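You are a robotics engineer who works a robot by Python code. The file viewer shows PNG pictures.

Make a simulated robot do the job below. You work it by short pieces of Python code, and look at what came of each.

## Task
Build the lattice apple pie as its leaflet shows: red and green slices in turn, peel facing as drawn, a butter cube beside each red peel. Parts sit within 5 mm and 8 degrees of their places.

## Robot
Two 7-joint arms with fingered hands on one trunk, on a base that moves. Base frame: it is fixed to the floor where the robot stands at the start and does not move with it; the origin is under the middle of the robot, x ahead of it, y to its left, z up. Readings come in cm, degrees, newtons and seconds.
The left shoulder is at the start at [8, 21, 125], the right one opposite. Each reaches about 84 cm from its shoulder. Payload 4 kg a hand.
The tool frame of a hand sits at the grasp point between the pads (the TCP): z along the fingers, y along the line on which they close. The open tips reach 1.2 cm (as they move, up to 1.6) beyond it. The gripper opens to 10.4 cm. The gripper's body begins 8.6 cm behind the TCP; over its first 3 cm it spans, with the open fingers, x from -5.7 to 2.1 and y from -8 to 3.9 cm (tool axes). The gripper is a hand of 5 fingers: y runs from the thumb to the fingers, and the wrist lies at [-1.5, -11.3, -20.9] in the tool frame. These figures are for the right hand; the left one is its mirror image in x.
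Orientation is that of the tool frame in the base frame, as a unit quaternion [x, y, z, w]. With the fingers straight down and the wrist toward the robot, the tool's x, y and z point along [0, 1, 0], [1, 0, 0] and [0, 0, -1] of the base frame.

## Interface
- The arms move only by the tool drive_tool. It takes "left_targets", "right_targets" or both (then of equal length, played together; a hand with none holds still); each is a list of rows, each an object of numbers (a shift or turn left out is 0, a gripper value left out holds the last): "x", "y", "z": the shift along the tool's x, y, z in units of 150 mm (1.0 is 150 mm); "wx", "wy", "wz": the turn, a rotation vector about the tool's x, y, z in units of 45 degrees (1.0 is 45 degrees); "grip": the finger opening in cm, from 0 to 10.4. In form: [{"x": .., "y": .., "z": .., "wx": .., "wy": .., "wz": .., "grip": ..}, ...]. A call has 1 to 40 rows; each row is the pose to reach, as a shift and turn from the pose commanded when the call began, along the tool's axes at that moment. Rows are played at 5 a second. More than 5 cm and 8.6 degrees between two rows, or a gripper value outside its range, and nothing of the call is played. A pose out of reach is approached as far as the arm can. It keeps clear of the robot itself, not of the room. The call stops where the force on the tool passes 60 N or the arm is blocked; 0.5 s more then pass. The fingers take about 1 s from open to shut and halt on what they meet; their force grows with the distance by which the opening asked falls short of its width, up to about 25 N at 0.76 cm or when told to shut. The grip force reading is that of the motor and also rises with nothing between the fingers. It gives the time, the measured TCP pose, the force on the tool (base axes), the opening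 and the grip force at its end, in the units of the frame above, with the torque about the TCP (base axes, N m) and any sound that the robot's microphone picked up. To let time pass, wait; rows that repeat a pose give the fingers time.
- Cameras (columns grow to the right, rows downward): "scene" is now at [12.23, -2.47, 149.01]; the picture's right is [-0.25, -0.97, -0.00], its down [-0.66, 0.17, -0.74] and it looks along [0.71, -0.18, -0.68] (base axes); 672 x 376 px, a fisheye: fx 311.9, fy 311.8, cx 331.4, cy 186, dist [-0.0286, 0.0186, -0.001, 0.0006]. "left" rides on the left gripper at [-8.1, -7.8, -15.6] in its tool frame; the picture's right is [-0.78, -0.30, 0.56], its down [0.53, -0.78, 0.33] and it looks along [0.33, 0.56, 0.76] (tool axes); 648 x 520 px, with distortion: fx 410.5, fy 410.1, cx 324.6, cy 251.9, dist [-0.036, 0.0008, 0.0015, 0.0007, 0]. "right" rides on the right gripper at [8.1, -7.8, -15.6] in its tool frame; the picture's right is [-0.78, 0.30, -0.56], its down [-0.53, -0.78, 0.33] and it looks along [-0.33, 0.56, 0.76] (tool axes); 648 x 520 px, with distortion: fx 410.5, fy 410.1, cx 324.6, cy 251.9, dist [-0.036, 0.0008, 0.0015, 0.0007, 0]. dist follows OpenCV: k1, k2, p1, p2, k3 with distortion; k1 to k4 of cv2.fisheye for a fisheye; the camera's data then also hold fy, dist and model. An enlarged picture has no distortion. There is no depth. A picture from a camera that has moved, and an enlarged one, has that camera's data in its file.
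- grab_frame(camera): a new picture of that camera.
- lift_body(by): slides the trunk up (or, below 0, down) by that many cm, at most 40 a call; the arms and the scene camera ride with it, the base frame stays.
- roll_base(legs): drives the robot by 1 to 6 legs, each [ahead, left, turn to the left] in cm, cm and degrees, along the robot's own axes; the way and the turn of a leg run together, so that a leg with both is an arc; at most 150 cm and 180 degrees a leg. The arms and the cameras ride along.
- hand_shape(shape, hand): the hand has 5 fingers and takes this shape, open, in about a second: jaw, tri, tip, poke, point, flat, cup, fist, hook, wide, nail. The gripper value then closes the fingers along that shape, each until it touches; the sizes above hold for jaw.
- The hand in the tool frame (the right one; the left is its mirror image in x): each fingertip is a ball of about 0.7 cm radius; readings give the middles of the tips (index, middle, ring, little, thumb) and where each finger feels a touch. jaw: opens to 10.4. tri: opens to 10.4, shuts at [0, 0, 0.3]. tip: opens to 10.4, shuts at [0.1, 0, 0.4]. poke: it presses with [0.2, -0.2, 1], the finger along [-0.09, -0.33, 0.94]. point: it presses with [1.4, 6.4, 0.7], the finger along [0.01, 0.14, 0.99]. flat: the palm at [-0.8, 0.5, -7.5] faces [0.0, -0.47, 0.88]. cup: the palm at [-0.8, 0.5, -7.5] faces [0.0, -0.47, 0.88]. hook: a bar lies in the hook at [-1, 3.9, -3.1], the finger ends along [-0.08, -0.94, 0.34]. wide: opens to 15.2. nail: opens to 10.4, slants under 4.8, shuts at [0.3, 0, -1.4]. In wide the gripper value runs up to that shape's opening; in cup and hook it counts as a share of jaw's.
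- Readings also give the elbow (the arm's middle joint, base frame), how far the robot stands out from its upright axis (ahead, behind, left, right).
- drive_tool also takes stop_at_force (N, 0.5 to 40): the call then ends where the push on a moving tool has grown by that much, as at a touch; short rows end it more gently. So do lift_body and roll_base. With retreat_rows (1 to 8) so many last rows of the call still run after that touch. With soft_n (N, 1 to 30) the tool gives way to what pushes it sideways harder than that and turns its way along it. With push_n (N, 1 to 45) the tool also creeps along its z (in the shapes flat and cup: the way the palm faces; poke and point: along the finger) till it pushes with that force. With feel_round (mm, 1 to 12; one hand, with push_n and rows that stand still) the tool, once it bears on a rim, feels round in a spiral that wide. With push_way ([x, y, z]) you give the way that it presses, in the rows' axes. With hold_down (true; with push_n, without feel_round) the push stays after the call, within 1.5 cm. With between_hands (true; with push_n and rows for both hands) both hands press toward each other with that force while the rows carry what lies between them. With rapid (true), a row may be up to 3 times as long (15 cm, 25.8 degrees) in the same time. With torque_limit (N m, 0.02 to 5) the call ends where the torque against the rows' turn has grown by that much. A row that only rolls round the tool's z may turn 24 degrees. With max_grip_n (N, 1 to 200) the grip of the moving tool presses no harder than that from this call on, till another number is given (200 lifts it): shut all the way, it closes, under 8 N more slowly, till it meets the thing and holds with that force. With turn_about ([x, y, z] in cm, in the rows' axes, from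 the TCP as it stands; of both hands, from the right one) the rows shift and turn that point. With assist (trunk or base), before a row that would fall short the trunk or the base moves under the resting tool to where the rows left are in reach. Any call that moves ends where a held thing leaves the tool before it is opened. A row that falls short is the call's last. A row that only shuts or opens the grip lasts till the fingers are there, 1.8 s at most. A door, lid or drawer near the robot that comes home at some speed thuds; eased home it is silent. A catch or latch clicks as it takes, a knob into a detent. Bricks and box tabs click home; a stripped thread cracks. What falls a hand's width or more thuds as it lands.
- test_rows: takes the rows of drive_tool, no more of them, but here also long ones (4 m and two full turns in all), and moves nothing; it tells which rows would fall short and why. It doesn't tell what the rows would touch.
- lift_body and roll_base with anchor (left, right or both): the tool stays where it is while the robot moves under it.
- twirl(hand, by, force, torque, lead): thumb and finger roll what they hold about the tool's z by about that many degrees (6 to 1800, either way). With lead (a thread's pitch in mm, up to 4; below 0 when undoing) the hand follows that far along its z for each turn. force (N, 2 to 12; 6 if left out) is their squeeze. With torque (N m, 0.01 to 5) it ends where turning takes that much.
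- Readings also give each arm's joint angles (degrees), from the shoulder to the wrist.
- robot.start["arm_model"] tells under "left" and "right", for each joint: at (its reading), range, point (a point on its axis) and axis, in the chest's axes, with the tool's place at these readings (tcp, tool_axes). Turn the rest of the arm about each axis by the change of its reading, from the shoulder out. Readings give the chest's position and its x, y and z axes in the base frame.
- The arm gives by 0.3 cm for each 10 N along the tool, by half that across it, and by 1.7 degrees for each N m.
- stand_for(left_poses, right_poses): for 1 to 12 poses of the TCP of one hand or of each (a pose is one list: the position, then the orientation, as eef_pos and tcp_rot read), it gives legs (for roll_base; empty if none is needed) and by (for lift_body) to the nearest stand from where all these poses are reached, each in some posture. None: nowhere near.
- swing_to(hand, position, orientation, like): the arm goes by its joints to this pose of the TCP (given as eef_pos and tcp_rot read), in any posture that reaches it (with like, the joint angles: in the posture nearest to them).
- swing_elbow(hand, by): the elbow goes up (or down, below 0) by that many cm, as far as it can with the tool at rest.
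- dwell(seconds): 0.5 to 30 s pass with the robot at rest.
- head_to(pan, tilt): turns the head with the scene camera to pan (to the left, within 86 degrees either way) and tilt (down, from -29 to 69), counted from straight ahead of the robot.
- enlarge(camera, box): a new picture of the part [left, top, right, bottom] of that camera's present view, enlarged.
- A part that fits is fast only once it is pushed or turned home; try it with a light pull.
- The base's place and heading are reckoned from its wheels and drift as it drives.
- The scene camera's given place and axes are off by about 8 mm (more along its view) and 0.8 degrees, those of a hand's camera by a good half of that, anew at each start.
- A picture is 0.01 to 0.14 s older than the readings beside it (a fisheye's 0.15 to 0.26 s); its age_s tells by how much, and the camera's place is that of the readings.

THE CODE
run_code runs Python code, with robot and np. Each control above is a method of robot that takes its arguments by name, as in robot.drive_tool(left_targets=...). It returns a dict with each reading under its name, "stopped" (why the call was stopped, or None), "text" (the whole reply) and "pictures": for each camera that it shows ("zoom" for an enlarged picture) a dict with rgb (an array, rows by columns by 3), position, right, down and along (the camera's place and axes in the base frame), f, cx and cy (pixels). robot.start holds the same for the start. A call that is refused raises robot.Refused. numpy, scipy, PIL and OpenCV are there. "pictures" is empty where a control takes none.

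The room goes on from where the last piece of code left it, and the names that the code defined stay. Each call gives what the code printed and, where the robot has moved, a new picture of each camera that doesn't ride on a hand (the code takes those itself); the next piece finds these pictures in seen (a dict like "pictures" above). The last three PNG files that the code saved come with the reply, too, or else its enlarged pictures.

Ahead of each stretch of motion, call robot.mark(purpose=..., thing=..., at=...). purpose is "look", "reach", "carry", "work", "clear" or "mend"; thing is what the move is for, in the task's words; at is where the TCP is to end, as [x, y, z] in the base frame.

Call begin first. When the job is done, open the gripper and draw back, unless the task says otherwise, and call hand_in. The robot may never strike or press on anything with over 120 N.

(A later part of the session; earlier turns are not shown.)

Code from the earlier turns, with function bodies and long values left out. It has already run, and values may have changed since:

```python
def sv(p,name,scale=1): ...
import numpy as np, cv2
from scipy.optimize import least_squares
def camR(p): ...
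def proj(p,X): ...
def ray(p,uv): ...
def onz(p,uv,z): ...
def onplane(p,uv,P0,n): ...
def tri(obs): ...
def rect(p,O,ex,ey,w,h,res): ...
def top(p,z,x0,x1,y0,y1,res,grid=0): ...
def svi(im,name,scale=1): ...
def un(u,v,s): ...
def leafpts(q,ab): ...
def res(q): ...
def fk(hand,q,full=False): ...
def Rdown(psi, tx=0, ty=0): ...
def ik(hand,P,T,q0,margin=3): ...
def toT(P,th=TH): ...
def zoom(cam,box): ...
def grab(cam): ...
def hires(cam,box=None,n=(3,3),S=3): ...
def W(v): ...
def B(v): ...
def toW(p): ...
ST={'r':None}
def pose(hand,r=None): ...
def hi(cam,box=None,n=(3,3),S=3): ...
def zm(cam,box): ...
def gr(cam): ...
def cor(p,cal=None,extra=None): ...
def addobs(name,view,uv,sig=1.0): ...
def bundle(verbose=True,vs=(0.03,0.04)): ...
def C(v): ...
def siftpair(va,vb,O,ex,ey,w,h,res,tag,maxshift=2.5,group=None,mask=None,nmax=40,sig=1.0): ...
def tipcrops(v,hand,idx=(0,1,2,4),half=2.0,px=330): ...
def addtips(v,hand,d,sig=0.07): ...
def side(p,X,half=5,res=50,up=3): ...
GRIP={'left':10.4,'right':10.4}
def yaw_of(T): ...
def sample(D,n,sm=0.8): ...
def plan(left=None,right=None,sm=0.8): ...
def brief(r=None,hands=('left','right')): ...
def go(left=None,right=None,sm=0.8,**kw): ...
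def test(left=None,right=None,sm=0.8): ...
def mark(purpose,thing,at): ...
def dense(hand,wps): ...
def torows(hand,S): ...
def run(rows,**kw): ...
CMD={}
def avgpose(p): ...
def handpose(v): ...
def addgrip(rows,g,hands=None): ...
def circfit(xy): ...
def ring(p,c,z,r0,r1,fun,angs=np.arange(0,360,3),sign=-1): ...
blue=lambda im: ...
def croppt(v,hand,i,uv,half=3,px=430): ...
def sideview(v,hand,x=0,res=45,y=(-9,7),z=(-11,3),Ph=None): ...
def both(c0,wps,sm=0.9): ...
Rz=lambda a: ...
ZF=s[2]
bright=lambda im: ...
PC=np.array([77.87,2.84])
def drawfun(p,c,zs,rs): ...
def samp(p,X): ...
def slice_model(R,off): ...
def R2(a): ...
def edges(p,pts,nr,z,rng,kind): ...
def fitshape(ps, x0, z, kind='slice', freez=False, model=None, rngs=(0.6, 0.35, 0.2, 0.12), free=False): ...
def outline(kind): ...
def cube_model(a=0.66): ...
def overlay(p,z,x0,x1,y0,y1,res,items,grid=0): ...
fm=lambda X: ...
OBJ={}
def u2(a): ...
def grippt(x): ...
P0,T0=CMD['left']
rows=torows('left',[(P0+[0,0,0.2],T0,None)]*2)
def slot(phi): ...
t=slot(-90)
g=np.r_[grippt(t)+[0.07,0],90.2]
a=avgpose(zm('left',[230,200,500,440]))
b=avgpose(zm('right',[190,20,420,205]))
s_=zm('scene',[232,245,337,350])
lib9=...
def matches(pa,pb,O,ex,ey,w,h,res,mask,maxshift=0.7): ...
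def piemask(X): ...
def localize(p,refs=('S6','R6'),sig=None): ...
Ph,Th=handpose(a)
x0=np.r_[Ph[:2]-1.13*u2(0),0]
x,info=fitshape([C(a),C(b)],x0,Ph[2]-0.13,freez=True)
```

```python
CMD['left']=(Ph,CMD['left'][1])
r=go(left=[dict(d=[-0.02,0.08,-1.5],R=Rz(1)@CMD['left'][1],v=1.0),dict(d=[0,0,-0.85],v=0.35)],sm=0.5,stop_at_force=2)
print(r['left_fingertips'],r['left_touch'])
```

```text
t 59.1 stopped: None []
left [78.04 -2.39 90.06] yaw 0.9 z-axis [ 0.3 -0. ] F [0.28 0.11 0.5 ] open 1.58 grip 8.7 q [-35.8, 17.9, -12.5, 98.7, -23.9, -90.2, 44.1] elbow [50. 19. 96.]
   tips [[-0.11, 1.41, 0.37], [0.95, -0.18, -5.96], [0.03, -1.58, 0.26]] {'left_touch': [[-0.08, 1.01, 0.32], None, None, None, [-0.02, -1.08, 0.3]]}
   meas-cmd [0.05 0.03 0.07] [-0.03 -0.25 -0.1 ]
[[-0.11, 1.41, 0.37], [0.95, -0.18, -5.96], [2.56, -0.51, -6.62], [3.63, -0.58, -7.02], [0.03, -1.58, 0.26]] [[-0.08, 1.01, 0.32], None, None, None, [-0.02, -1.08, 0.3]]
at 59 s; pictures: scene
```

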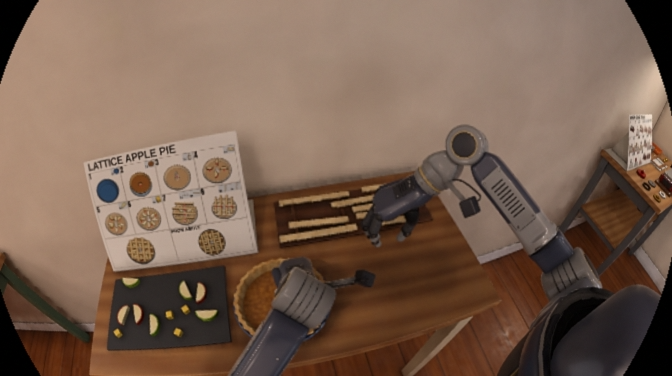

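```python
src=open('lib8.py').read()
src=src.replace("""            e,ok=edges(p,M@R2(x[2]).T+x[:2],N@R2(x[2]).T,x[3],rng,kind); E.append((p,np.c_[e,np.full(len(e),x[3])][ok],ok))""",
"""            Nw=N@R2(x[2]).T; Mw=M@R2(x[2]).T+x[:2]; dz=np.zeros(len(M)); fac=((p['position'][:2]-Mw)*Nw).sum(1)>0
            if kind=='slice': dz[50:][fac[50:]]=-1.2
            if kind=='cube': dz[fac]=-1.3
            e,ok=edges(p,Mw,Nw,x[3]+dz,rng,kind); E.append((p,np.c_[e,x[3]+dz][ok],ok,dz[ok]))""")
src=src.replace("for p,e,ok in E:","for p,e,ok,dz in E:").replace("((zz-o[2])/(e[:,2]-o[2]))","((zz+dz-o[2])/(e[:,2]-o[2]))")
src=src.replace("np.full(xy.shape[:2]+(1,),z)","np.broadcast_to(np.reshape(z,(-1,1,1)),xy.shape[:2]+(1,))").replace("SL=dict(R=2.55,off=0.55)","SL=dict(R=2.60,off=0.67)")
src=src.replace("(bb/rr<0.80)&(rr>70)","(bb/rr<0.80)&(rr>45)").replace("(bb/rr<0.55)&(rr>90)","(bb/rr<0.55)&(rr>60)")
open('lib8.py','w').write(src); exec(src)
ZG=88.13
def leave_to(name,psi,z=ZG,gpt=None,g=3.3,rel=2.9,h=3.0):
    P0,T0=CMD['left']; y0=yaw_of(T0); gp=np.r_[grippt(OBJ[name]) if gpt is None else gpt,z]
    top_=95.8; p1=np.r_[P0[:2],P0[2]+2.6]; d=gp[:2]-P0[:2]; L=np.linalg.norm(d); u=d/L
    # stay high till the funnel and rim are behind
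    k=np.clip((PC[1]+12-P0[1])/d[1],0.25,0.7); dy=psi-y0
    return [dict(g=rel,t=2.2),dict(p=p1,v=1.7),dict(p=np.r_[P0[:2]+u*1.0,top_],R=Rdown(y0+0.06*dy),v=2.6),dict(p=np.r_[P0[:2]+k*d,top_],R=Rdown(y0+(0.06+0.8*k)*dy),g=g),dict(p=gp+np.r_[-u*0.8,h+1.6],R=Rdown(psi)),dict(p=gp+[0,0,h],v=1.6)],gp
wp,gp=leave_to('R4',83.0); _=test(left=wp+[dict(p=gp)],sm=0.7)
```

```text
20 rows: every row is in reach
left fingertips at the last pose, as now bent (base frame): [[86.5, -11.3, 87.8], [84.8, -12.2, 94.1], [83.2, -11.6, 94.8], [82.2, -11.2, 95.2], [84.9, -13.9, 87.9]]
at 59 s; pictures: scene
```

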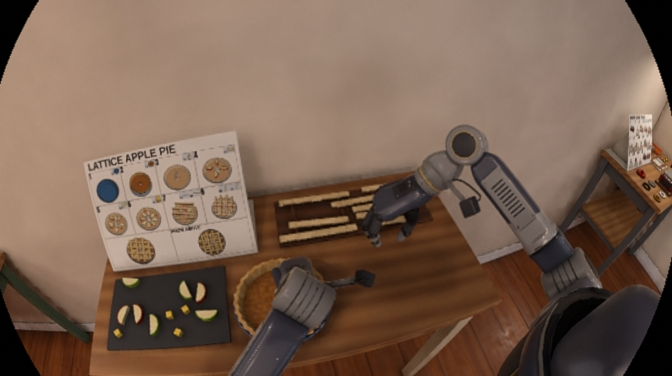

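```python
def release_and(hand,wps,rel,sm=0.7):
    g0_=GRIP[hand]; GRIP[hand]=rel; rows=plan(**{hand:wps},sm=sm); GRIP[hand]=g0_
    rows[hand+'_targets'].insert(0,dict(grip=rel)); return rows
def piepics(show=True,items=(),z=None,box=(65.5,90.5,-9.5,15.5),res=25):
    b=localize(avgpose(zm('right',[170,15,410,205]))); s_=localize(zm('scene',[230,248,336,352]))
    if show: svi(np.hstack([overlay(C(p),z or ZF+1.2,*box,res,items) for p in (b,s_)]),'b.png')
    return b,s_
def measure_pick(name,kind='slice',zt=88.0):
    a=avgpose(zm('left',[250,225,520,441])); Ph,Th=handpose(a)
    x,info=fitshape(C(a),OBJ[name],zt,kind,model=cube_model() if kind=='cube' else None,rngs=(0.35,0.2,0.12))
    print(name,'seen',x,info,'map',OBJ[name],'hand',Ph,'cmd',CMD['left'][0],'yaw %.1f'%yaw_of(Th))
    c=OBJ[name]; svi(overlay(C(a),zt,c[0]-5,c[0]+5,c[1]-5,c[1]+5,50,[(outline(kind),x,(0,255,255))],1),'a.png')
    return a,x,Ph,Th
mark('clear','red apple slice',CMD['left'][0]+[0,0,5])
r=run(release_and('left',wp[1:],2.9))
a,x,Ph,Th=measure_pick('R4')
b,s_=piepics(items=[(outline('slice'),slot(-90),(0,255,255))])
print(fitshape([C(b)],slot(-90),ZF+1.2,rngs=(0.35,0.2,0.12)),slot(-90))
```

```text
t 63.9 stopped: None []
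left [83.93 21.   91.27] yaw 83.0 z-axis [ 0.4 -0.2] F [ 0.04 -0.09  0.4 ] open 3.16 grip 0.1 q [-27.4, 29.9, 12.3, 85.2, -47.0, -113.1, 80.4] elbow [55. 17. 98.]
   tips [[-0.01, 2.25, 0.39], [0.79, -0.35, -4.67], [-0.02, -2.35, 0.32]] {}
   meas-cmd [ 0.03 -0.24  0.14] [-0.18 -0.37 -0.05]
R4 seen [ 83.93  22.13 -97.08  88.  ] (73, 90) map [ 84.03  22.29 -96.96] hand [83.89 21.08 91.24] cmd [83.91 21.24 91.13] yaw 82.9
localize right 432 of 789 shift [-0.02 -0.04] rms 0.022
localize scene 720 of 797 shift [ 0.01 -0.01] rms 0.050
(array([76.87, -2.55, -1.21, 90.06]), (81, 90)) [76.9  -2.46  0.  ]
at 64 s; pictures: scene, a.png, b.png
```

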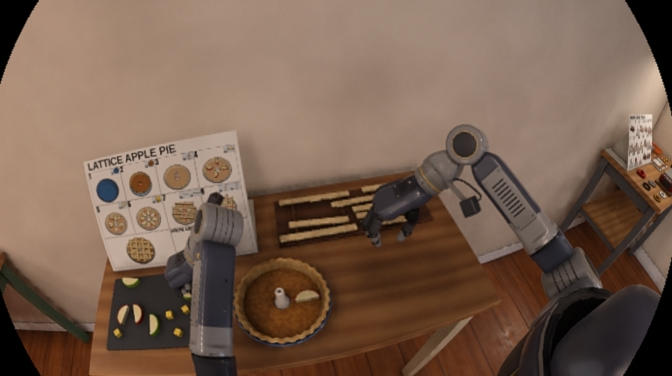

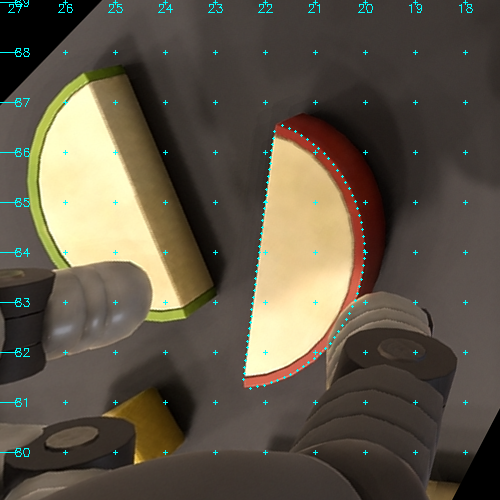

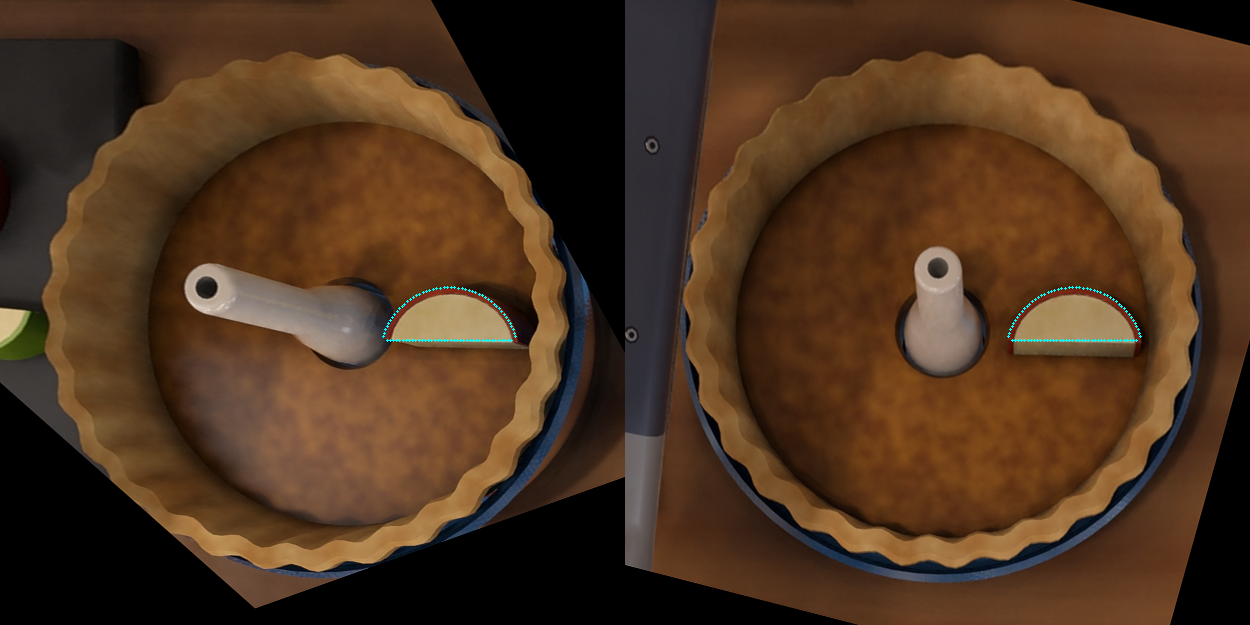

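```python
def pick(name,x,Ph,Th,psi,thing,gpt=None,z=ZG,g=2.9,n=9):
    zc=0.6*Ph[2]+0.4*CMD['left'][0][2]
    CMD['left']=(np.r_[Ph[:2],zc],CMD['left'][1]); gp=np.r_[(grippt(x) if gpt is None else gpt)+0.04*u2(psi),z]
    mark('reach',thing,gp)
    rows=plan(left=[dict(p=gp+[0,0,1.9],R=Rdown(psi),g=g,v=1.3),dict(p=gp,v=1.2)],sm=0.6)
    r=run(addgrip(rows,0.0),max_grip_n=n); t_=r.get('left_touch') or [None]*5
    ok=r['left_gripper_force']>0.5*n and t_[0] is not None and t_[4] is not None and t_[4][2]<0.8 and t_[0][2]<0.85
    print('PICK OK' if ok else 'CHECK PICK'); return ok
def carry(gxy,psi,thing,zp=90.1,h=2.0,top_=96.2):
    P0,T0=CMD['left']; y0=yaw_of(T0); dy=psi-y0; gxy=np.asarray(gxy)+0.04*u2(psi); d=gxy-P0[:2]; L=np.linalg.norm(d); u=d/L
    # does the line pass near the funnel?
    s=np.clip((PC-P0[:2])@u,0,L); near=np.linalg.norm(P0[:2]+s*u-PC)<4.8
    tp=top_ if near else 94.0; k=min(0.5,5/L)
    wp=[dict(d=[0,0,2.4],v=2),dict(p=np.r_[P0[:2]+k*d,min(tp,94.5)],R=Rdown(y0+k*dy)),dict(p=np.r_[P0[:2]+0.6*d,tp],R=Rdown(y0+0.65*dy)),dict(p=np.r_[gxy-u*0.3,tp],R=Rdown(psi),v=3),dict(p=np.r_[gxy,zp+h],v=1.6)]
    mark('carry',thing,np.r_[gxy,zp]); rows=plan(left=wp,sm=0.7); tr=robot.test_rows(**rows)['text']
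    if not tr.startswith('every'): print(tr); return None
    return run(rows)
def measure_held(t,kind='slice',dz=-0.13,gfun=None):
    a=localize(avgpose(zm('left',[230,200,500,416]))); b=localize(avgpose(zm('right',[170,15,410,205]))); s_=localize(zm('scene',[230,238,340,352]))
    Ph,Th=handpose(a); zt=Ph[2]+dz; yw=yaw_of(Th); ang=yw+np.round((t[2]-yw)/180)*180
    x0=np.r_[Ph[:2]-0.04*u2(yw)-(1.06*u2(ang) if kind=='slice' else 0),ang]; md=cube_model() if kind=='cube' else None
    print('hand',Ph,'yaw %.1f'%yw,'predicted',x0,'target',t)
    for p in (a,b,s_): print('  ',p['cam'],*fitshape(C(p),x0,zt,kind,model=md,rngs=(0.25,0.15,0.1)))
    x,info=fitshape([C(a),C(b),C(s_)],x0,zt,kind,model=md,freez=True,rngs=(0.25,0.15,0.1)); print('   all',x,info,'error',x[:3]-t)
    c=Ph; svi(np.hstack([overlay(C(p),x[3],c[0]-4.5,c[0]+4.5,c[1]-4.5,c[1]+4.5,48,[(outline(kind),x,(0,255,255))],1) for p in (a,b,s_)]),'a.png')
    return x,Ph,Th,(a,b,s_)
if pick('R4',x,Ph,Th,83.0,'red apple slice'):
    t=slot(90); carry(grippt(t),0,'red apple slice'); x,Ph,Th,pp=measure_held(t)
```

```text
t 66.5 stopped: None []
left [83.9  21.42 88.03] yaw 83.0 z-axis [ 0.4 -0.2] F [-0.41 -0.06 -0.7 ] open 1.75 grip 8.7 q [-27.7, 26.9, 13.0, 82.9, -45.2, -109.1, 84.2] elbow [54. 17. 97.]
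   tips [[-0.17, 1.41, 0.41], [0.94, -0.21, -5.26], [0.0, -1.7, 0.32]] {'left_touch': [[-0.15, 0.86, 0.44], None, None, None, [0.09, -1.26, 0.28]]}
   meas-cmd [ 0.1  0.3 -0.1] [-0.18 -0.37 -0.05]
PICK OK
t 70.6 stopped: None []
left [77.91  8.35 92.11] yaw 0.2 z-axis [ 0.1 -0.2] F [ 0.18  0.08 -0.4 ] open 1.75 grip 9.1 q [-30.4, 7.9, 1.0, 114.9, -17.4, -89.3, 25.0] elbow [45. 22. 95.]
   tips [[-0.17, 1.41, 0.41], [0.88, -0.24, -5.93], [0.0, -1.7, 0.32]] {'left_touch': [[-0.13, 0.97, 0.36], None, None, None, [-0.05, -1.2, 0.31]]}
   meas-cmd [0.09 0.21 0.01] [-0.22 -0.13  0.17]
localize left 97 of 202 shift [ 0.02 -0.03] rms 0.036
localize right 612 of 748 shift [-0.03 -0.03] rms 0.038
localize scene 477 of 548 shift [-0.  0.] rms 0.050
hand [77.87  8.33 92.1 ] yaw 0.2 predicted [ 78.89   8.33 180.2 ] target [ 78.84   8.14 180.  ]
   left [ 78.87   8.31 180.27  91.97] (72, 90)
   right [ 78.88   8.31 180.47  91.97] (71, 90)
   scene [ 78.9    8.2  179.39  91.97] (24, 90)
   all [ 78.86   8.26 180.43  91.99] (158, 270) error [0.02 0.12 0.43]
at 71 s; pictures: scene, a.png
```

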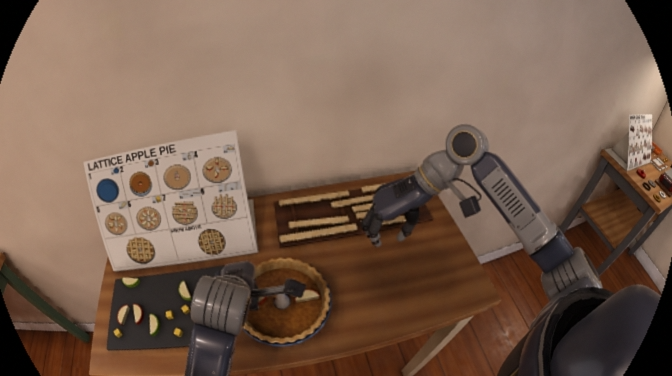

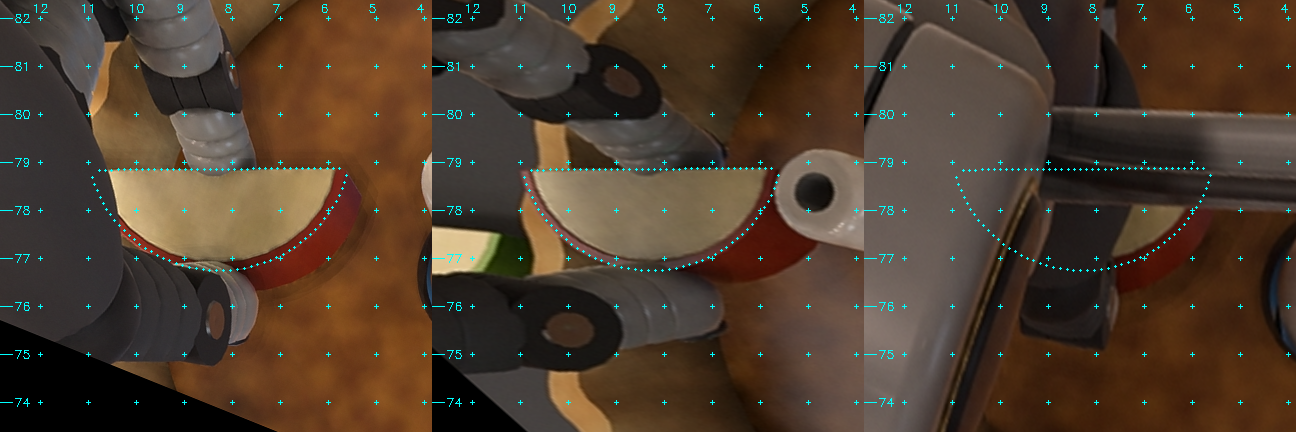

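```python
def place_rows(x,t,Ph,Th,ztop):
    dyaw=t[2]-x[2]; P0,T0=CMD['left']; CMD['left']=(Ph.copy(),T0)
    newxy=t[:2]+R2(dyaw)@(Ph[:2]-x[:2]); dz=ztop-x[3]
    return [dict(p=np.r_[newxy,Ph[2]+dz+1.3],R=Rz(dyaw)@T0,v=0.8),dict(p=np.r_[newxy,Ph[2]+dz],v=0.7)]
def place(x,t,Ph,Th,ztop=None):
    return go(left=place_rows(x,t,Ph,Th,ztop or ZF+1.2),sm=0.6)
PLACED={'a':slot(-90)}
r=place(x,t,Ph,Th)
wp,gp=leave_to('R1',-107.1); _=test(left=wp[1:]+[dict(p=gp)],sm=0.7)
```

```text
t 71.9 stopped: None []
left [77.86  8.15 90.16] yaw -0.3 z-axis [ 0.1 -0.2] F [-0.27 -0.65  0.2 ] open 1.75 grip 9.2 q [-30.4, 5.6, 0.8, 113.1, -17.2, -85.4, 25.9] elbow [44. 23. 95.]
   tips [[-0.17, 1.41, 0.41], [0.88, -0.24, -5.93], [0.0, -1.7, 0.32]] {'left_touch': [[-0.07, 1.02, 0.43], None, None, None, [0.06, -1.21, 0.31]]}
   meas-cmd [ 0.   -0.06 -0.01] [-0.22 -0.13  0.09]
21 rows: every row is in reach
left fingertips at the last pose, as now bent (base frame): [[89.6, 7.9, 87.7], [91.3, 8.6, 94.0], [92.7, 7.8, 94.7], [93.7, 7.1, 95.2], [91.6, 10.3, 87.8]]
at 72 s; pictures: scene
```

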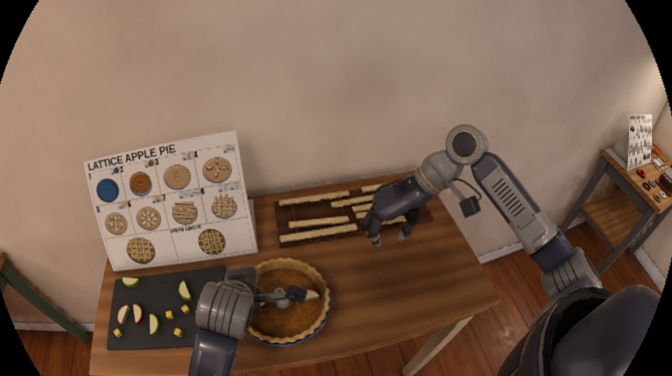

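```python
def leave_to(name,psi,z=ZG,gpt=None,g=3.3,h=3.0):
    P0,T0=CMD['left']; y0=yaw_of(T0); y0+=360*np.round((ST.get('psi',y0)-y0)/360); gp=np.r_[grippt(OBJ[name]) if gpt is None else gpt,z]
    d=gp[:2]-P0[:2]; L=np.linalg.norm(d); u=d/L
    s=np.clip((PC-P0[:2])@u,0,L); near=np.linalg.norm(P0[:2]+s*u-PC)<4.9; top_=95.8 if near else 94.2
    k=np.clip((PC[1]+12-P0[1])/d[1],0.25,0.7); dy=psi-y0
    return [dict(p=np.r_[P0[:2],P0[2]+2.6],v=1.7),dict(p=np.r_[P0[:2]+u*(0.7 if near else 2.5),top_],R=Rdown(y0+0.06*dy),v=2.6),dict(p=np.r_[P0[:2]+k*d,top_],R=Rdown(y0+(0.06+0.9*k)*dy),g=g),dict(p=gp+np.r_[-u*0.8,h+1.5],R=Rdown(psi-0.03*dy)),dict(p=gp+[0,0,h],R=Rdown(psi),v=1.6)],gp
def report(ps,names):
    for n,(t_,kind) in names.items():
        x_,info=fitshape([C(p) for p in ps],t_,ZF+(1.2 if kind=='slice' else 1.3),kind,model=cube_model() if kind=='cube' else None,rngs=(0.4,0.25,0.15,0.1)); NOW[n]=x_[:3]
        print('  ',n,'error',x_[:3]-t_,info)
NOW={}; DONE={'red-90':(slot(-90),'slice'),'red90':(slot(90),'slice')}
def after(name,kind='slice',zt=88.0):
    out=measure_pick(name,kind,zt); ps=piepics(items=[(outline(k),t_,(0,255,255)) for t_,k in DONE.values()]); report(ps,DONE); return out
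wp,gp=leave_to('R1',-107.1)
mark('clear','red apple slice',CMD['left'][0]+[0,0,4])
r=run(release_and('left',wp,2.9))
a,x,Ph,Th=after('R1')
```

```text
t 78.0 stopped: None []
left [80.06 42.87 91.06] yaw -106.9 z-axis [0. 0.] F [ 0.07  0.35 -0.3 ] open 3.29 grip 0.0 q [56.5, 58.6, -51.0, 50.3, 74.1, -114.5, -117.7] elbow [ 56.  45. 108.]
   tips [[0.0, 2.25, 0.39], [0.91, -0.44, -4.75], [-0.03, -2.45, 0.26]] {}
   meas-cmd [-0.14 -0.05 -0.07] [ 0.   -0.    0.19]
R1 seen [79.75 41.74 72.64 88.  ] (86, 90) map [79.89 41.91 72.93] hand [80.05 42.85 91.1 ] cmd [80.2  42.92 91.13] yaw -106.9
localize right 660 of 760 shift [-0.03  0.04] rms 0.038
localize scene 522 of 727 shift [ 0.   -0.01] rms 0.042
   red-90 error [-0.03 -0.04 -1.29] (121, 180)
   red90 error [-0.11 -0.02 -0.67] (116, 180)
at 78 s; pictures: scene, a.png, b.png
```

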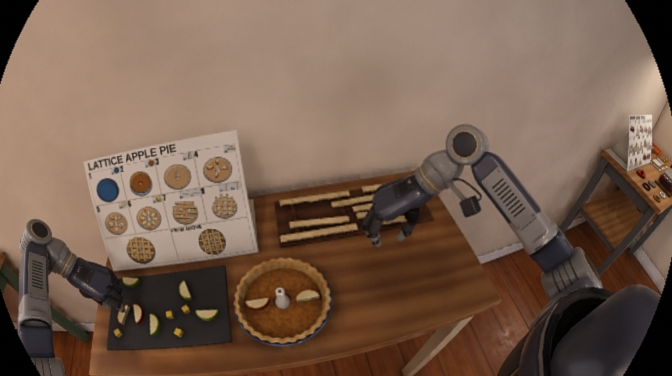

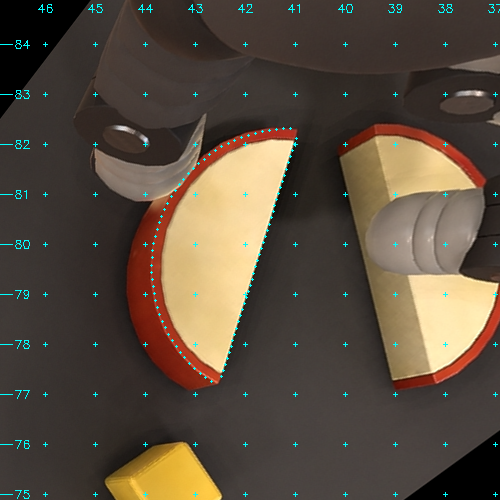

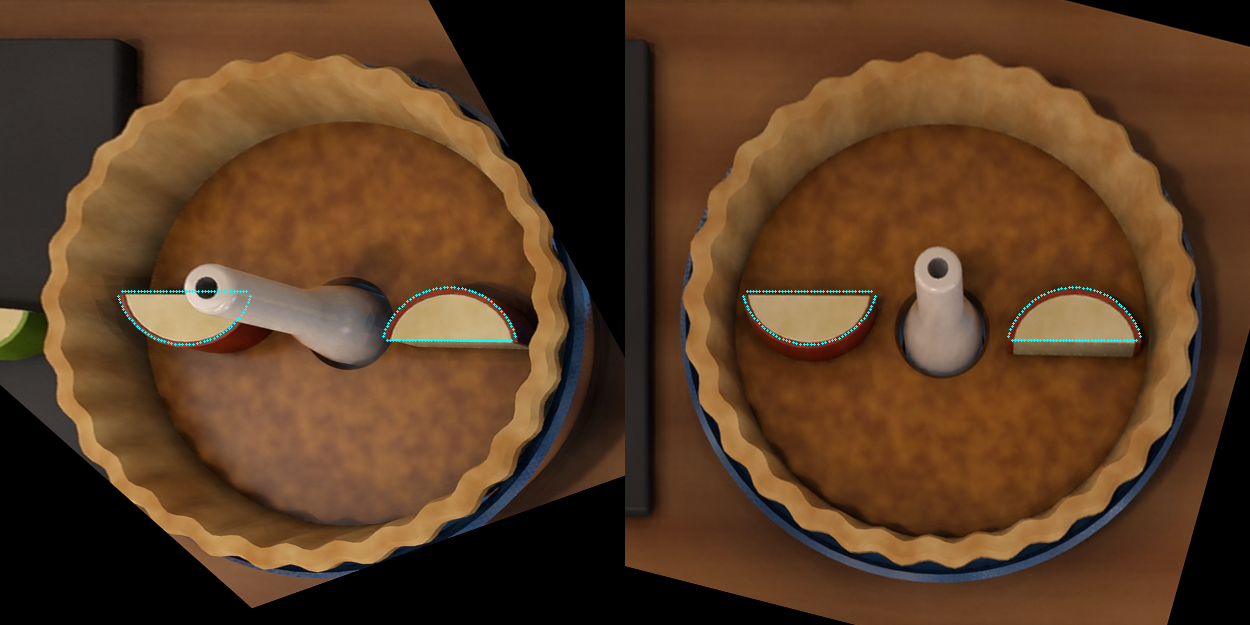

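```python
if pick('R1',x,Ph,Th,-107.3,'red apple slice'):
    t=slot(0); carry(grippt(t),-90,'red apple slice'); x,Ph,Th,pp=measure_held(t)
```

```text
t 80.7 stopped: None []
left [80.27 42.74 88.12] yaw -107.3 z-axis [0.1 0. ] F [-0.82 -0.12  0.2 ] open 1.75 grip 9.1 q [57.0, 58.9, -58.3, 46.6, 77.9, -109.0, -120.8] elbow [ 56.  45. 109.]
   tips [[-0.06, 1.5, 0.47], [0.86, -0.27, -5.21], [0.05, -1.65, 0.22]] {'left_touch': [[-0.06, 1.12, 0.35], None, None, None, [-0.06, -1.05, 0.31]]}
   meas-cmd [ 0.22  0.03 -0.01] [ 0.01 -0.11  0.03]
PICK OK
t 85.3 stopped: None []
left [83.28  2.95 92.32] yaw -90.0 z-axis [ 0.2 -0.1] F [-0.73 -1.38 -0.6 ] open 1.77 grip 9.2 q [26.7, 53.4, -68.7, 79.9, 76.6, -75.0, -48.7] elbow [ 64.  35. 106.]
   tips [[0.05, 1.5, 0.33], [0.77, -0.21, -5.93], [0.05, -1.65, 0.22]] {'left_touch': [[-0.06, 1.09, 0.35], None, None, None, [-0.1, -1.01, 0.33]]}
   meas-cmd [0.11 0.06 0.22] [-0.07 -0.25  0.02]
localize left 105 of 163 shift [0.04 0.06] rms 0.044
localize right 387 of 676 shift [-0.03 -0.02] rms 0.028
localize scene 563 of 634 shift [0.01 0.02] rms 0.050
hand [83.19  2.85 92.24] yaw -90.0 predicted [83.19  1.83 89.98] target [83.17  1.87 90.  ]
   left [83.14  1.81 90.42 92.11] (69, 90)
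   right [83.22  1.97 91.25 92.11] (56, 90)
   scene [83.22  1.88 90.77 92.11] (64, 90)
   all [83.18  1.87 90.76 92.19] (165, 270) error [ 0.01 -0.    0.76]
at 85 s; pictures: scene, a.png
```

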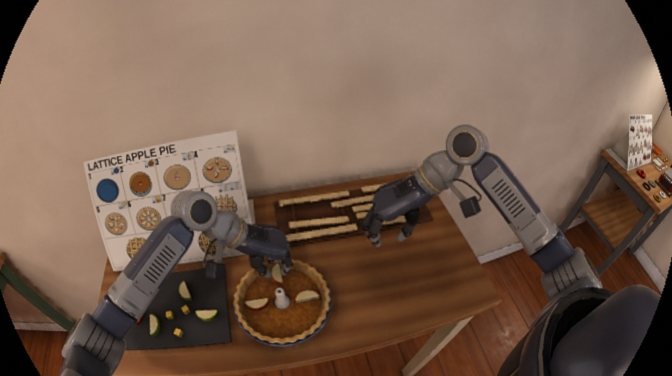

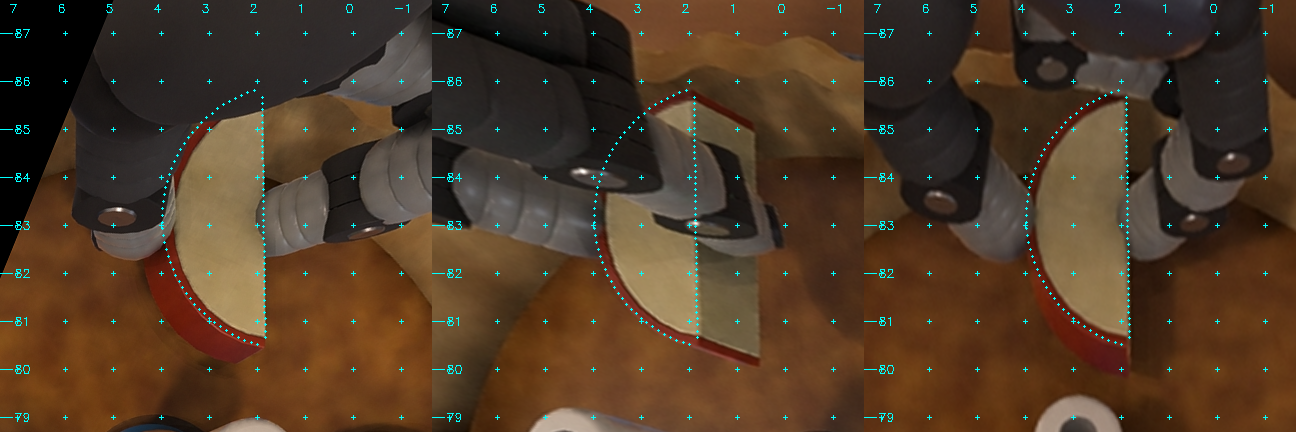

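```python
def path_S(hand,wps,sm):
    D=dense(hand,wps); return sample(D,int(np.ceil(D[0][-1]+3*sm)),sm)
def place_leave(x,t,Ph,Th,nextfun,thing,rel=2.9,ztop=None,shift=None):
    wp=place_rows(x,t,Ph,Th,ztop or ZF+1.22); c0=CMD['left']; g0_=GRIP['left']
    S=[(P,T,None) for P,T,_ in path_S('left',wp,0.6)]; Pe,Te,_=S[-1]
    mark('carry',thing,Pe); r=run({'left_targets':torows('left',S)})
    mark('clear',thing,Pe+[0,0,4]); wp2,gp=nextfun(); rows=release_and('left',wp2,rel)
    tr=robot.test_rows(**rows)['text']
    if not tr.startswith('every'): print(tr); return None
    # release and rise under one mark, the way on under the next
    return run(rows)
DONE['red0']=(slot(0),'slice')
r=place_leave(x,t,Ph,Th,lambda:leave_to('R2',-76.6),'red apple slice')
a,x,Ph,Th=after('R2')
```

```text
t 86.6 stopped: None []
left [83.37  3.15 90.12] yaw -90.6 z-axis [0.1 0. ] F [-0.39  1.46  2.  ] open 1.77 grip 8.8 q [26.4, 51.4, -69.4, 77.4, 75.8, -73.5, -51.8] elbow [ 63.  35. 106.]
   tips [[0.05, 1.5, 0.33], [0.77, -0.21, -5.93], [0.05, -1.65, 0.22]] {'left_touch': [[0.01, 1.0, 0.38], None, None, None, [-0.07, -1.1, 0.27]]}
   meas-cmd [ 0.17  0.3  -0.01] [ 0.02 -0.11  0.19]
t 91.6 stopped: None []
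left [80.35 37.86 90.98] yaw -76.6 z-axis [ 0.4 -0.4] F [-0.65 -0.27 -0.5 ] open 3.3 grip 0.1 q [71.2, 52.6, -64.5, 72.9, 83.9, -94.3, -82.4] elbow [ 49.  45. 106.]
   tips [[0.05, 2.44, 0.47], [0.94, -0.29, -4.74], [-0.08, -2.45, 0.33]] {}
   meas-cmd [ 0.2  -0.12 -0.15] [-0.37 -0.36  0.04]
R2 seen [ 79.92  38.86 -75.4   88.  ] (67, 90) map [ 79.91  39.01 -76.56] hand [80.27 37.87 90.99] cmd [80.15 37.98 91.13] yaw -76.5
localize right 561 of 648 shift [-0.13 -0.01] rms 0.038
localize scene 538 of 642 shift [ 0.   -0.01] rms 0.047
   red-90 error [-0.03 -0.04 -1.15] (130, 180)
   red90 error [-0.1  -0.03 -0.62] (137, 180)
   red0 error [0.06 0.06 0.51] (139, 180)
at 92 s; pictures: scene, a.png, b.png
```

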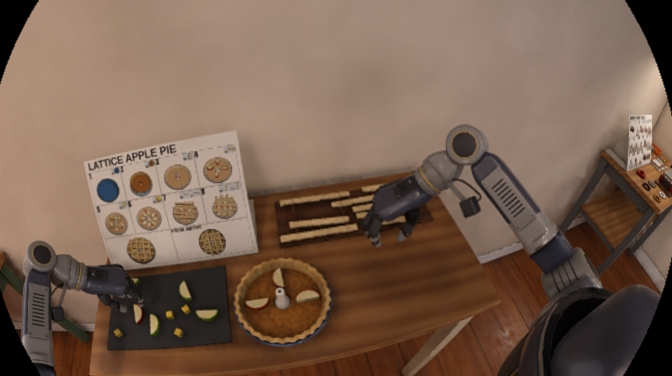

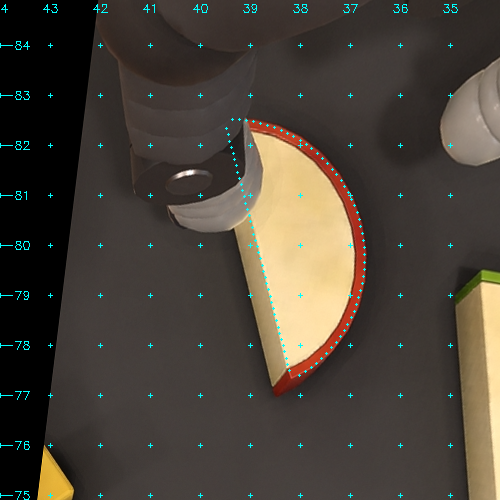

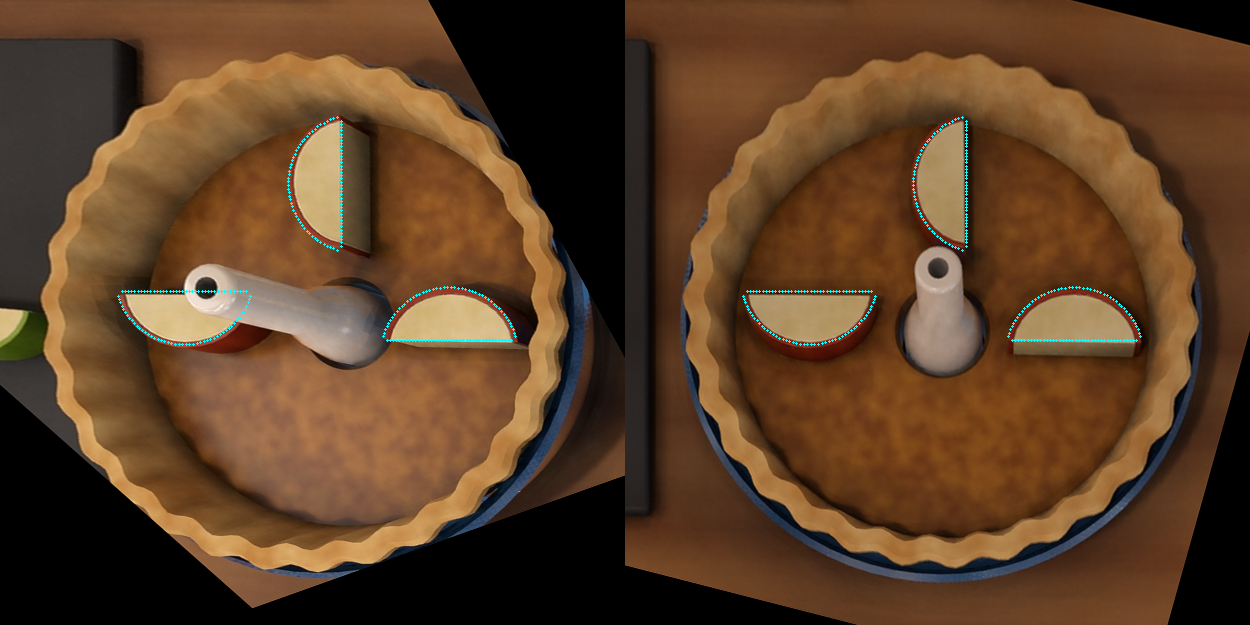

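```python
if pick('R2',x,Ph,Th,-76.3,'red apple slice'):
    t=slot(-180); carry(grippt(t),-90,'red apple slice'); x,Ph,Th,pp=measure_held(t)
```

```text
t 94.0 stopped: None []
left [80.1  38.01 88.11] yaw -76.6 z-axis [ 0.4 -0.4] F [-0.47 -0.95 -0.4 ] open 1.44 grip 9.0 q [71.1, 50.0, -65.5, 70.3, 81.7, -92.2, -85.8] elbow [ 49.  45. 106.]
   tips [[-0.06, 1.36, 0.38], [0.82, -0.28, -5.19], [-0.02, -1.65, 0.36]] {'left_touch': [[-0.02, 1.02, 0.43], None, None, None, [-0.03, -1.17, 0.31]]}
   meas-cmd [-0.1   0.22 -0.02] [-0.36 -0.36 -0.26]
PICK OK
t 98.5 stopped: None []
left [72.62  3.06 92.02] yaw -89.8 z-axis [0. 0.] F [-0.14  1.13  0.2 ] open 1.4 grip 9.0 q [40.0, 40.9, -77.8, 104.2, 65.0, -79.0, -37.5] elbow [ 57.  37. 102.]
   tips [[0.0, 1.37, 0.39], [0.77, -0.18, -5.84], [-0.02, -1.65, 0.36]] {'left_touch': [[-0.01, 0.94, 0.43], None, None, None, [0.04, -1.05, 0.29]]}
   meas-cmd [ 0.05  0.35 -0.08] [ 0.   -0.    0.24]
localize left 44 of 79 shift [-0.01  0.08] rms 0.041
localize right 260 of 437 shift [-0.14  0.1 ] rms 0.033
localize scene 193 of 271 shift [-0.01  0.01] rms 0.047
hand [72.51  2.98 92.11] yaw -89.7 predicted [ 72.51   4.08 -89.69] target [ 72.57   3.81 -90.  ]
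   left [ 72.65   4.14 -86.18  91.98] (56, 90)
   right [ 72.61   4.16 -90.42  91.98] (36, 90)
   scene [ 72.59   4.13 -87.57  91.98] (68, 90)
   all [ 72.62   4.13 -87.46  92.  ] (137, 270) error [0.05 0.32 2.54]
at 98 s; pictures: scene, a.png
```

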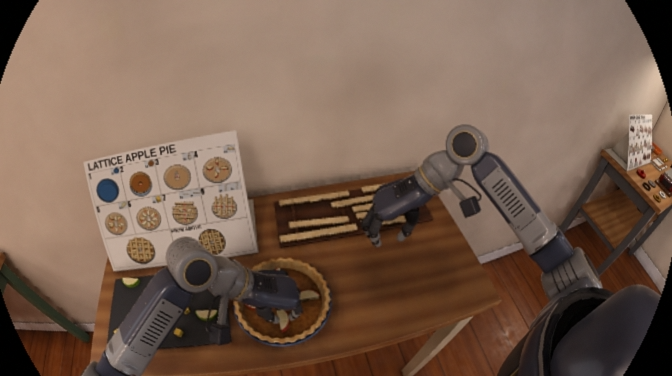

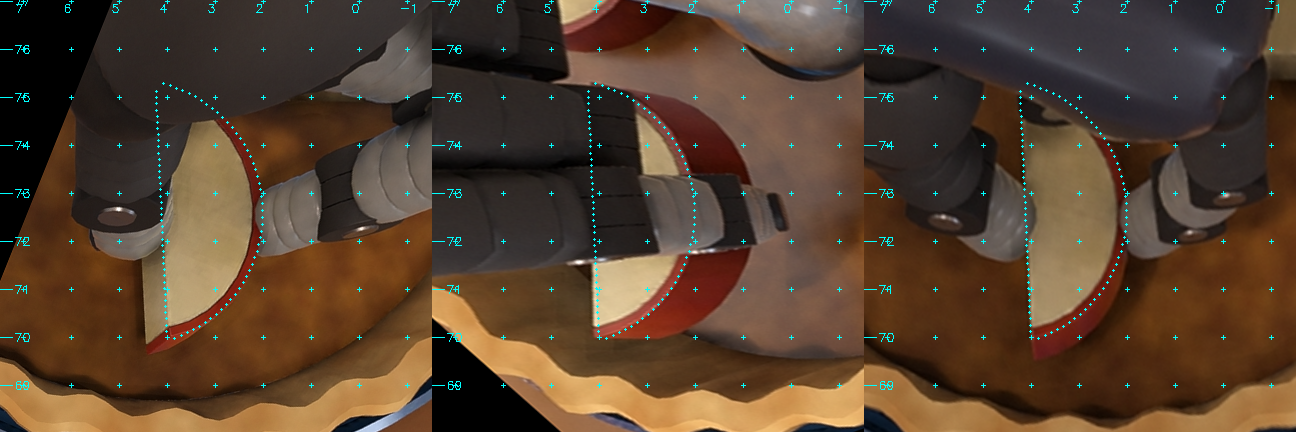

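```python
def place_leave(x,t,Ph,Th,nextfun,thing,nextthing,rel=2.9,ztop=None,dopen=None):
    wp=place_rows(x,t,Ph,Th,ztop or ZF+1.22)
    S=[(P,T,None) for P,T,_ in path_S('left',wp,0.6)]; Pe,Te,_=S[-1]
    rows=torows('left',S+[(Pe,Te,None)]); rows[-1]['grip']=rel
    mark('carry',thing,Pe); r=run({'left_targets':rows})
    if r['stopped']: return None
    wp2,gp=nextfun(); rows=plan(left=wp2,sm=0.7)
    tr=robot.test_rows(**rows)['text']
    if not tr.startswith('every'): print(tr); return None
    mark('reach' if nextthing else 'clear',nextthing or thing,gp); return run(rows)
DONE['red180']=(slot(-180),'slice')
r=place_leave(x,t,Ph,Th,lambda:leave_to('G4',-5.3),'red apple slice','green apple slice',rel=2.7)
a,x,Ph,Th=after('G4')
```

```text
t 100.9 stopped: None []
left [72.5   2.44 90.15] yaw -92.5 z-axis [ 0.4 -0.2] F [ 0.68 -0.59  0.4 ] open 2.57 grip 0.1 q [39.9, 39.4, -79.5, 101.5, 64.7, -77.3, -42.2] elbow [ 57.  37. 102.]
   tips [[-0.04, 2.13, 0.39], [0.89, -0.46, -4.86], [0.0, -2.2, 0.26]] {}
   meas-cmd [ 0.09 -0.23 -0.05] [-0.17 -0.38  0.09]
t 105.0 stopped: None []
left [78.01 20.03 91.  ] yaw -5.1 z-axis [ 0.3 -0. ] F [-0.18  0.68  1.1 ] open 2.8 grip 0.1 q [83.0, 14.7, -92.3, 119.8, 9.1, -81.6, 11.3] elbow [43. 31. 96.]
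   tips [[0.0, 2.32, 0.49], [0.95, -0.41, -4.71], [-0.03, -2.42, 0.32]] {}
   meas-cmd [ 0.11 -0.22 -0.13] [-0.04 -0.25  0.22]
G4 seen [ 78.9   20.23 174.65  88.  ] (81, 90) map [ 78.96  20.15 174.66] hand [77.96 20.07 91.1 ] cmd [77.9  20.25 91.13] yaw -5.0
localize right 389 of 508 shift [-0.13  0.09] rms 0.038
localize scene 470 of 545 shift [-0.    0.01] rms 0.049
   red-90 error [-0.03 -0.04 -1.22] (123, 180)
   red90 error [-0.09 -0.05 -0.66] (143, 180)
   red0 error [0.07 0.05 0.49] (138, 180)
   red180 error [ 0.04 -0.04 -1.47] (136, 180)
at 105 s; pictures: scene, a.png, b.png
```

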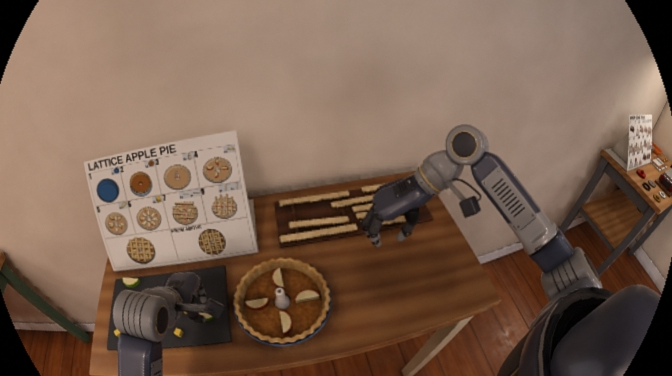

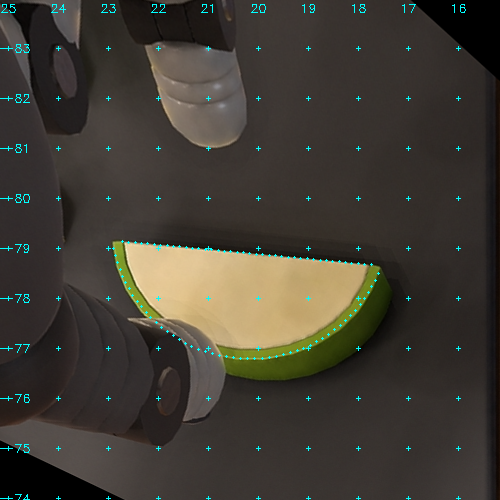

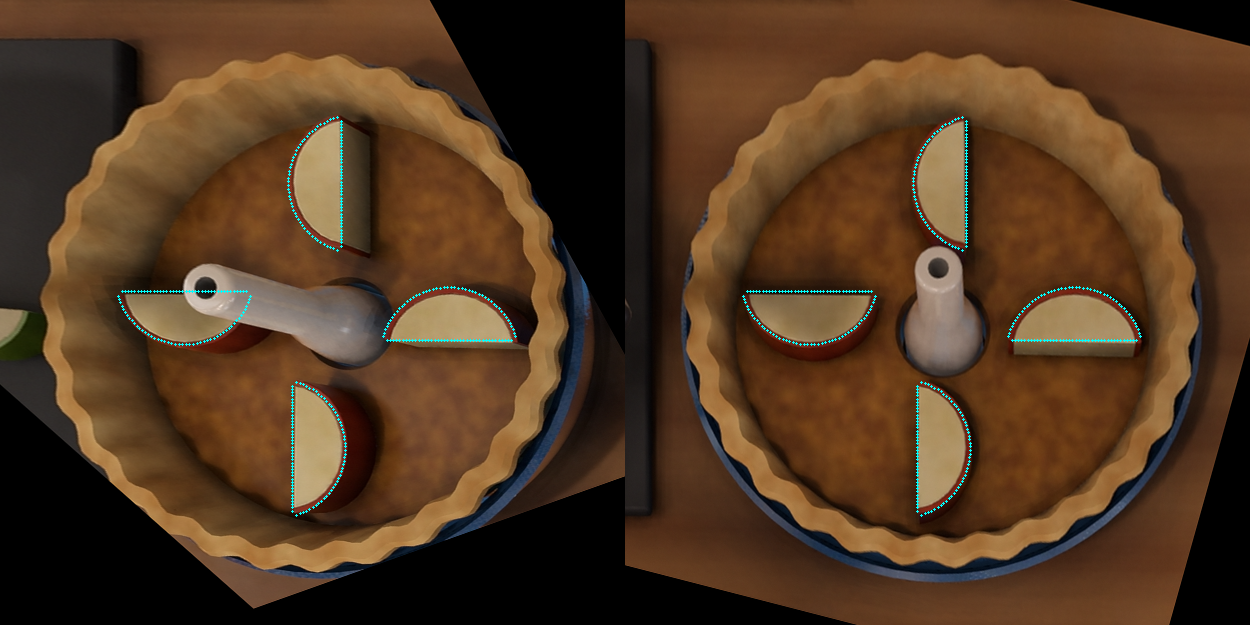

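```python
if pick('G4',x,Ph,Th,-5.3,'green apple slice'):
    t=slot(135); 
    if carry(grippt(t),45,'green apple slice',h=2.2): x,Ph,Th,pp=measure_held(t)
```

```text
t 107.5 stopped: None []
left [77.96 20.41 88.17] yaw -5.1 z-axis [ 0.1 -0.1] F [ 0.25 -0.87  0.2 ] open 1.63 grip 8.8 q [93.7, 18.4, -105.5, 116.5, 9.9, -74.2, 14.3] elbow [41. 33. 97.]
   tips [[-0.11, 1.43, 0.48], [1.0, -0.32, -5.26], [-0.08, -1.67, 0.39]] {'left_touch': [[-0.13, 0.86, 0.33], None, None, None, [0.0, -1.08, 0.27]]}
   meas-cmd [0.08 0.09 0.04] [-0.07 -0.09  0.16]
PICK OK
t 110.7 stopped: None []
left [74.01  6.73 92.17] yaw 44.8 z-axis [-0.1  0.1] F [-0.51  0.44 -0.1 ] open 1.67 grip 8.5 q [-54.2, 17.1, 8.3, 104.4, -44.4, -114.4, 69.9] elbow [47. 17. 96.]
   tips [[-0.11, 1.43, 0.48], [0.9, -0.2, -5.82], [-0.08, -1.67, 0.39]] {'left_touch': [[-0.13, 1.02, 0.35], None, None, None, [-0.15, -1.09, 0.32]]}
   meas-cmd [-0.08  0.18 -0.13] [ 0.13  0.09 -0.17]
localize left 16 of 62 shift [-0.2  -0.19] rms 0.033
localize right 246 of 429 shift [-0.14  0.13] rms 0.033
localize scene 14 of 85 shift [0.06 0.09] rms 0.040
hand [74.13  6.85 92.24] yaw 44.8 predicted [ 74.85   7.57 224.85] target [ 74.81   7.27 225.  ]
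   left [ 75.04   7.39 224.85  92.11] (76, 90)
   right [ 75.07   7.39 224.79  92.11] (48, 90)
   scene [ 74.71   7.96 223.17  92.11] (12, 90)
   all [ 75.04   7.38 224.75  92.13] (134, 270) error [ 0.23  0.1  -0.25]
at 111 s; pictures: scene, a.png
```

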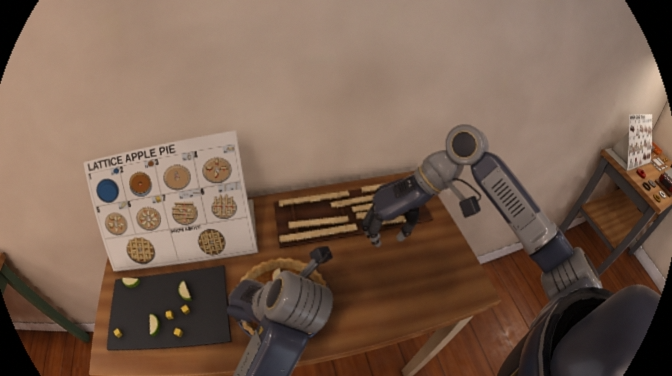

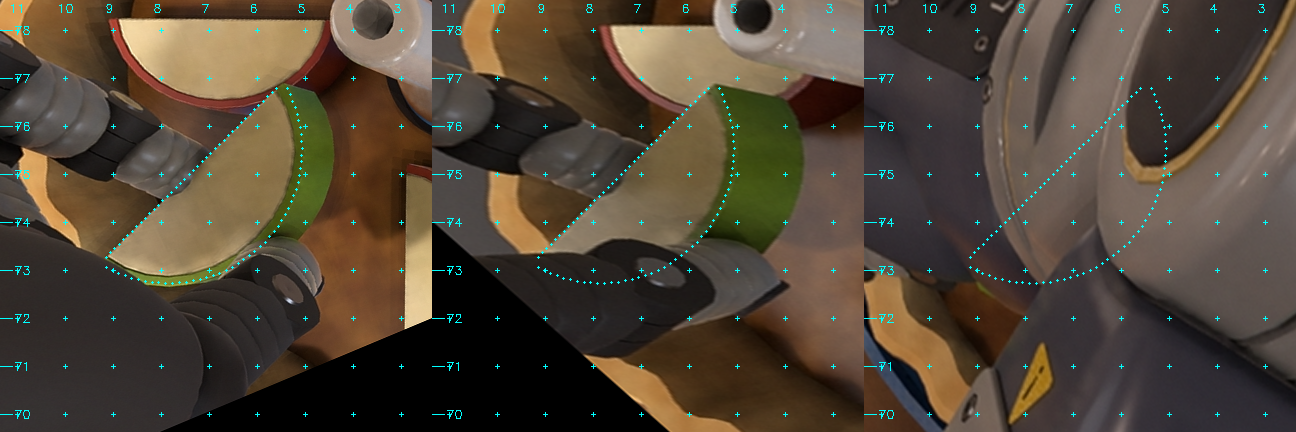

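```python
DONE['green135']=(slot(135),'slice')
r=place_leave(x,t,Ph,Th,lambda:leave_to('G1',-9.2),'green apple slice','green apple slice',rel=2.5)
a,x,Ph,Th=after('G1')
```

```text
t 112.9 stopped: None []
left [74.08  6.46 90.37] yaw 45.5 z-axis [0.4 0. ] F [-0.05 -0.13 -0.4 ] open 2.59 grip 0.0 q [-54.7, 15.2, 8.1, 102.5, -43.2, -111.9, 73.8] elbow [47. 18. 96.]
   tips [[0.0, 1.91, 0.4], [0.73, -0.39, -5.15], [-0.01, -1.98, 0.38]] {}
   meas-cmd [ 0.18 -0.28  0.18] [ 0.05 -0.36  0.25]
t 116.5 stopped: None []
left [89.09 41.49 91.25] yaw -9.1 z-axis [ 0.  -0.2] F [-1.19  0.26 -0.3 ] open 3.27 grip 0.2 q [10.3, 35.3, 34.2, 81.9, 9.8, -88.1, -50.3] elbow [ 59.  25. 100.]
   tips [[0.04, 2.38, 0.39], [0.74, -0.45, -4.8], [-0.01, -2.48, 0.31]] {}
   meas-cmd [-0.14 -0.21  0.12] [-0.16 -0.02  0.11]
G1 seen [ 90.23  41.5  170.34  88.  ] (87, 90) map [ 90.28  41.53 170.81] hand [88.99 41.57 91.24] cmd [89.23 41.7  91.13] yaw -9.1
localize right 230 of 416 shift [-0.15  0.11] rms 0.024
localize scene 371 of 453 shift [-0.01  0.01] rms 0.047
   red-90 error [-0.03 -0.05 -1.27] (126, 180)
   red90 error [-0.1  -0.04 -0.69] (119, 180)
   red0 error [0.05 0.05 0.61] (123, 180)
   red180 error [ 0.06 -0.01 -0.65] (100, 180)
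   green135 error [ 0.06 -0.25 -0.38] (127, 180)
at 117 s; pictures: scene, a.png, b.png
```

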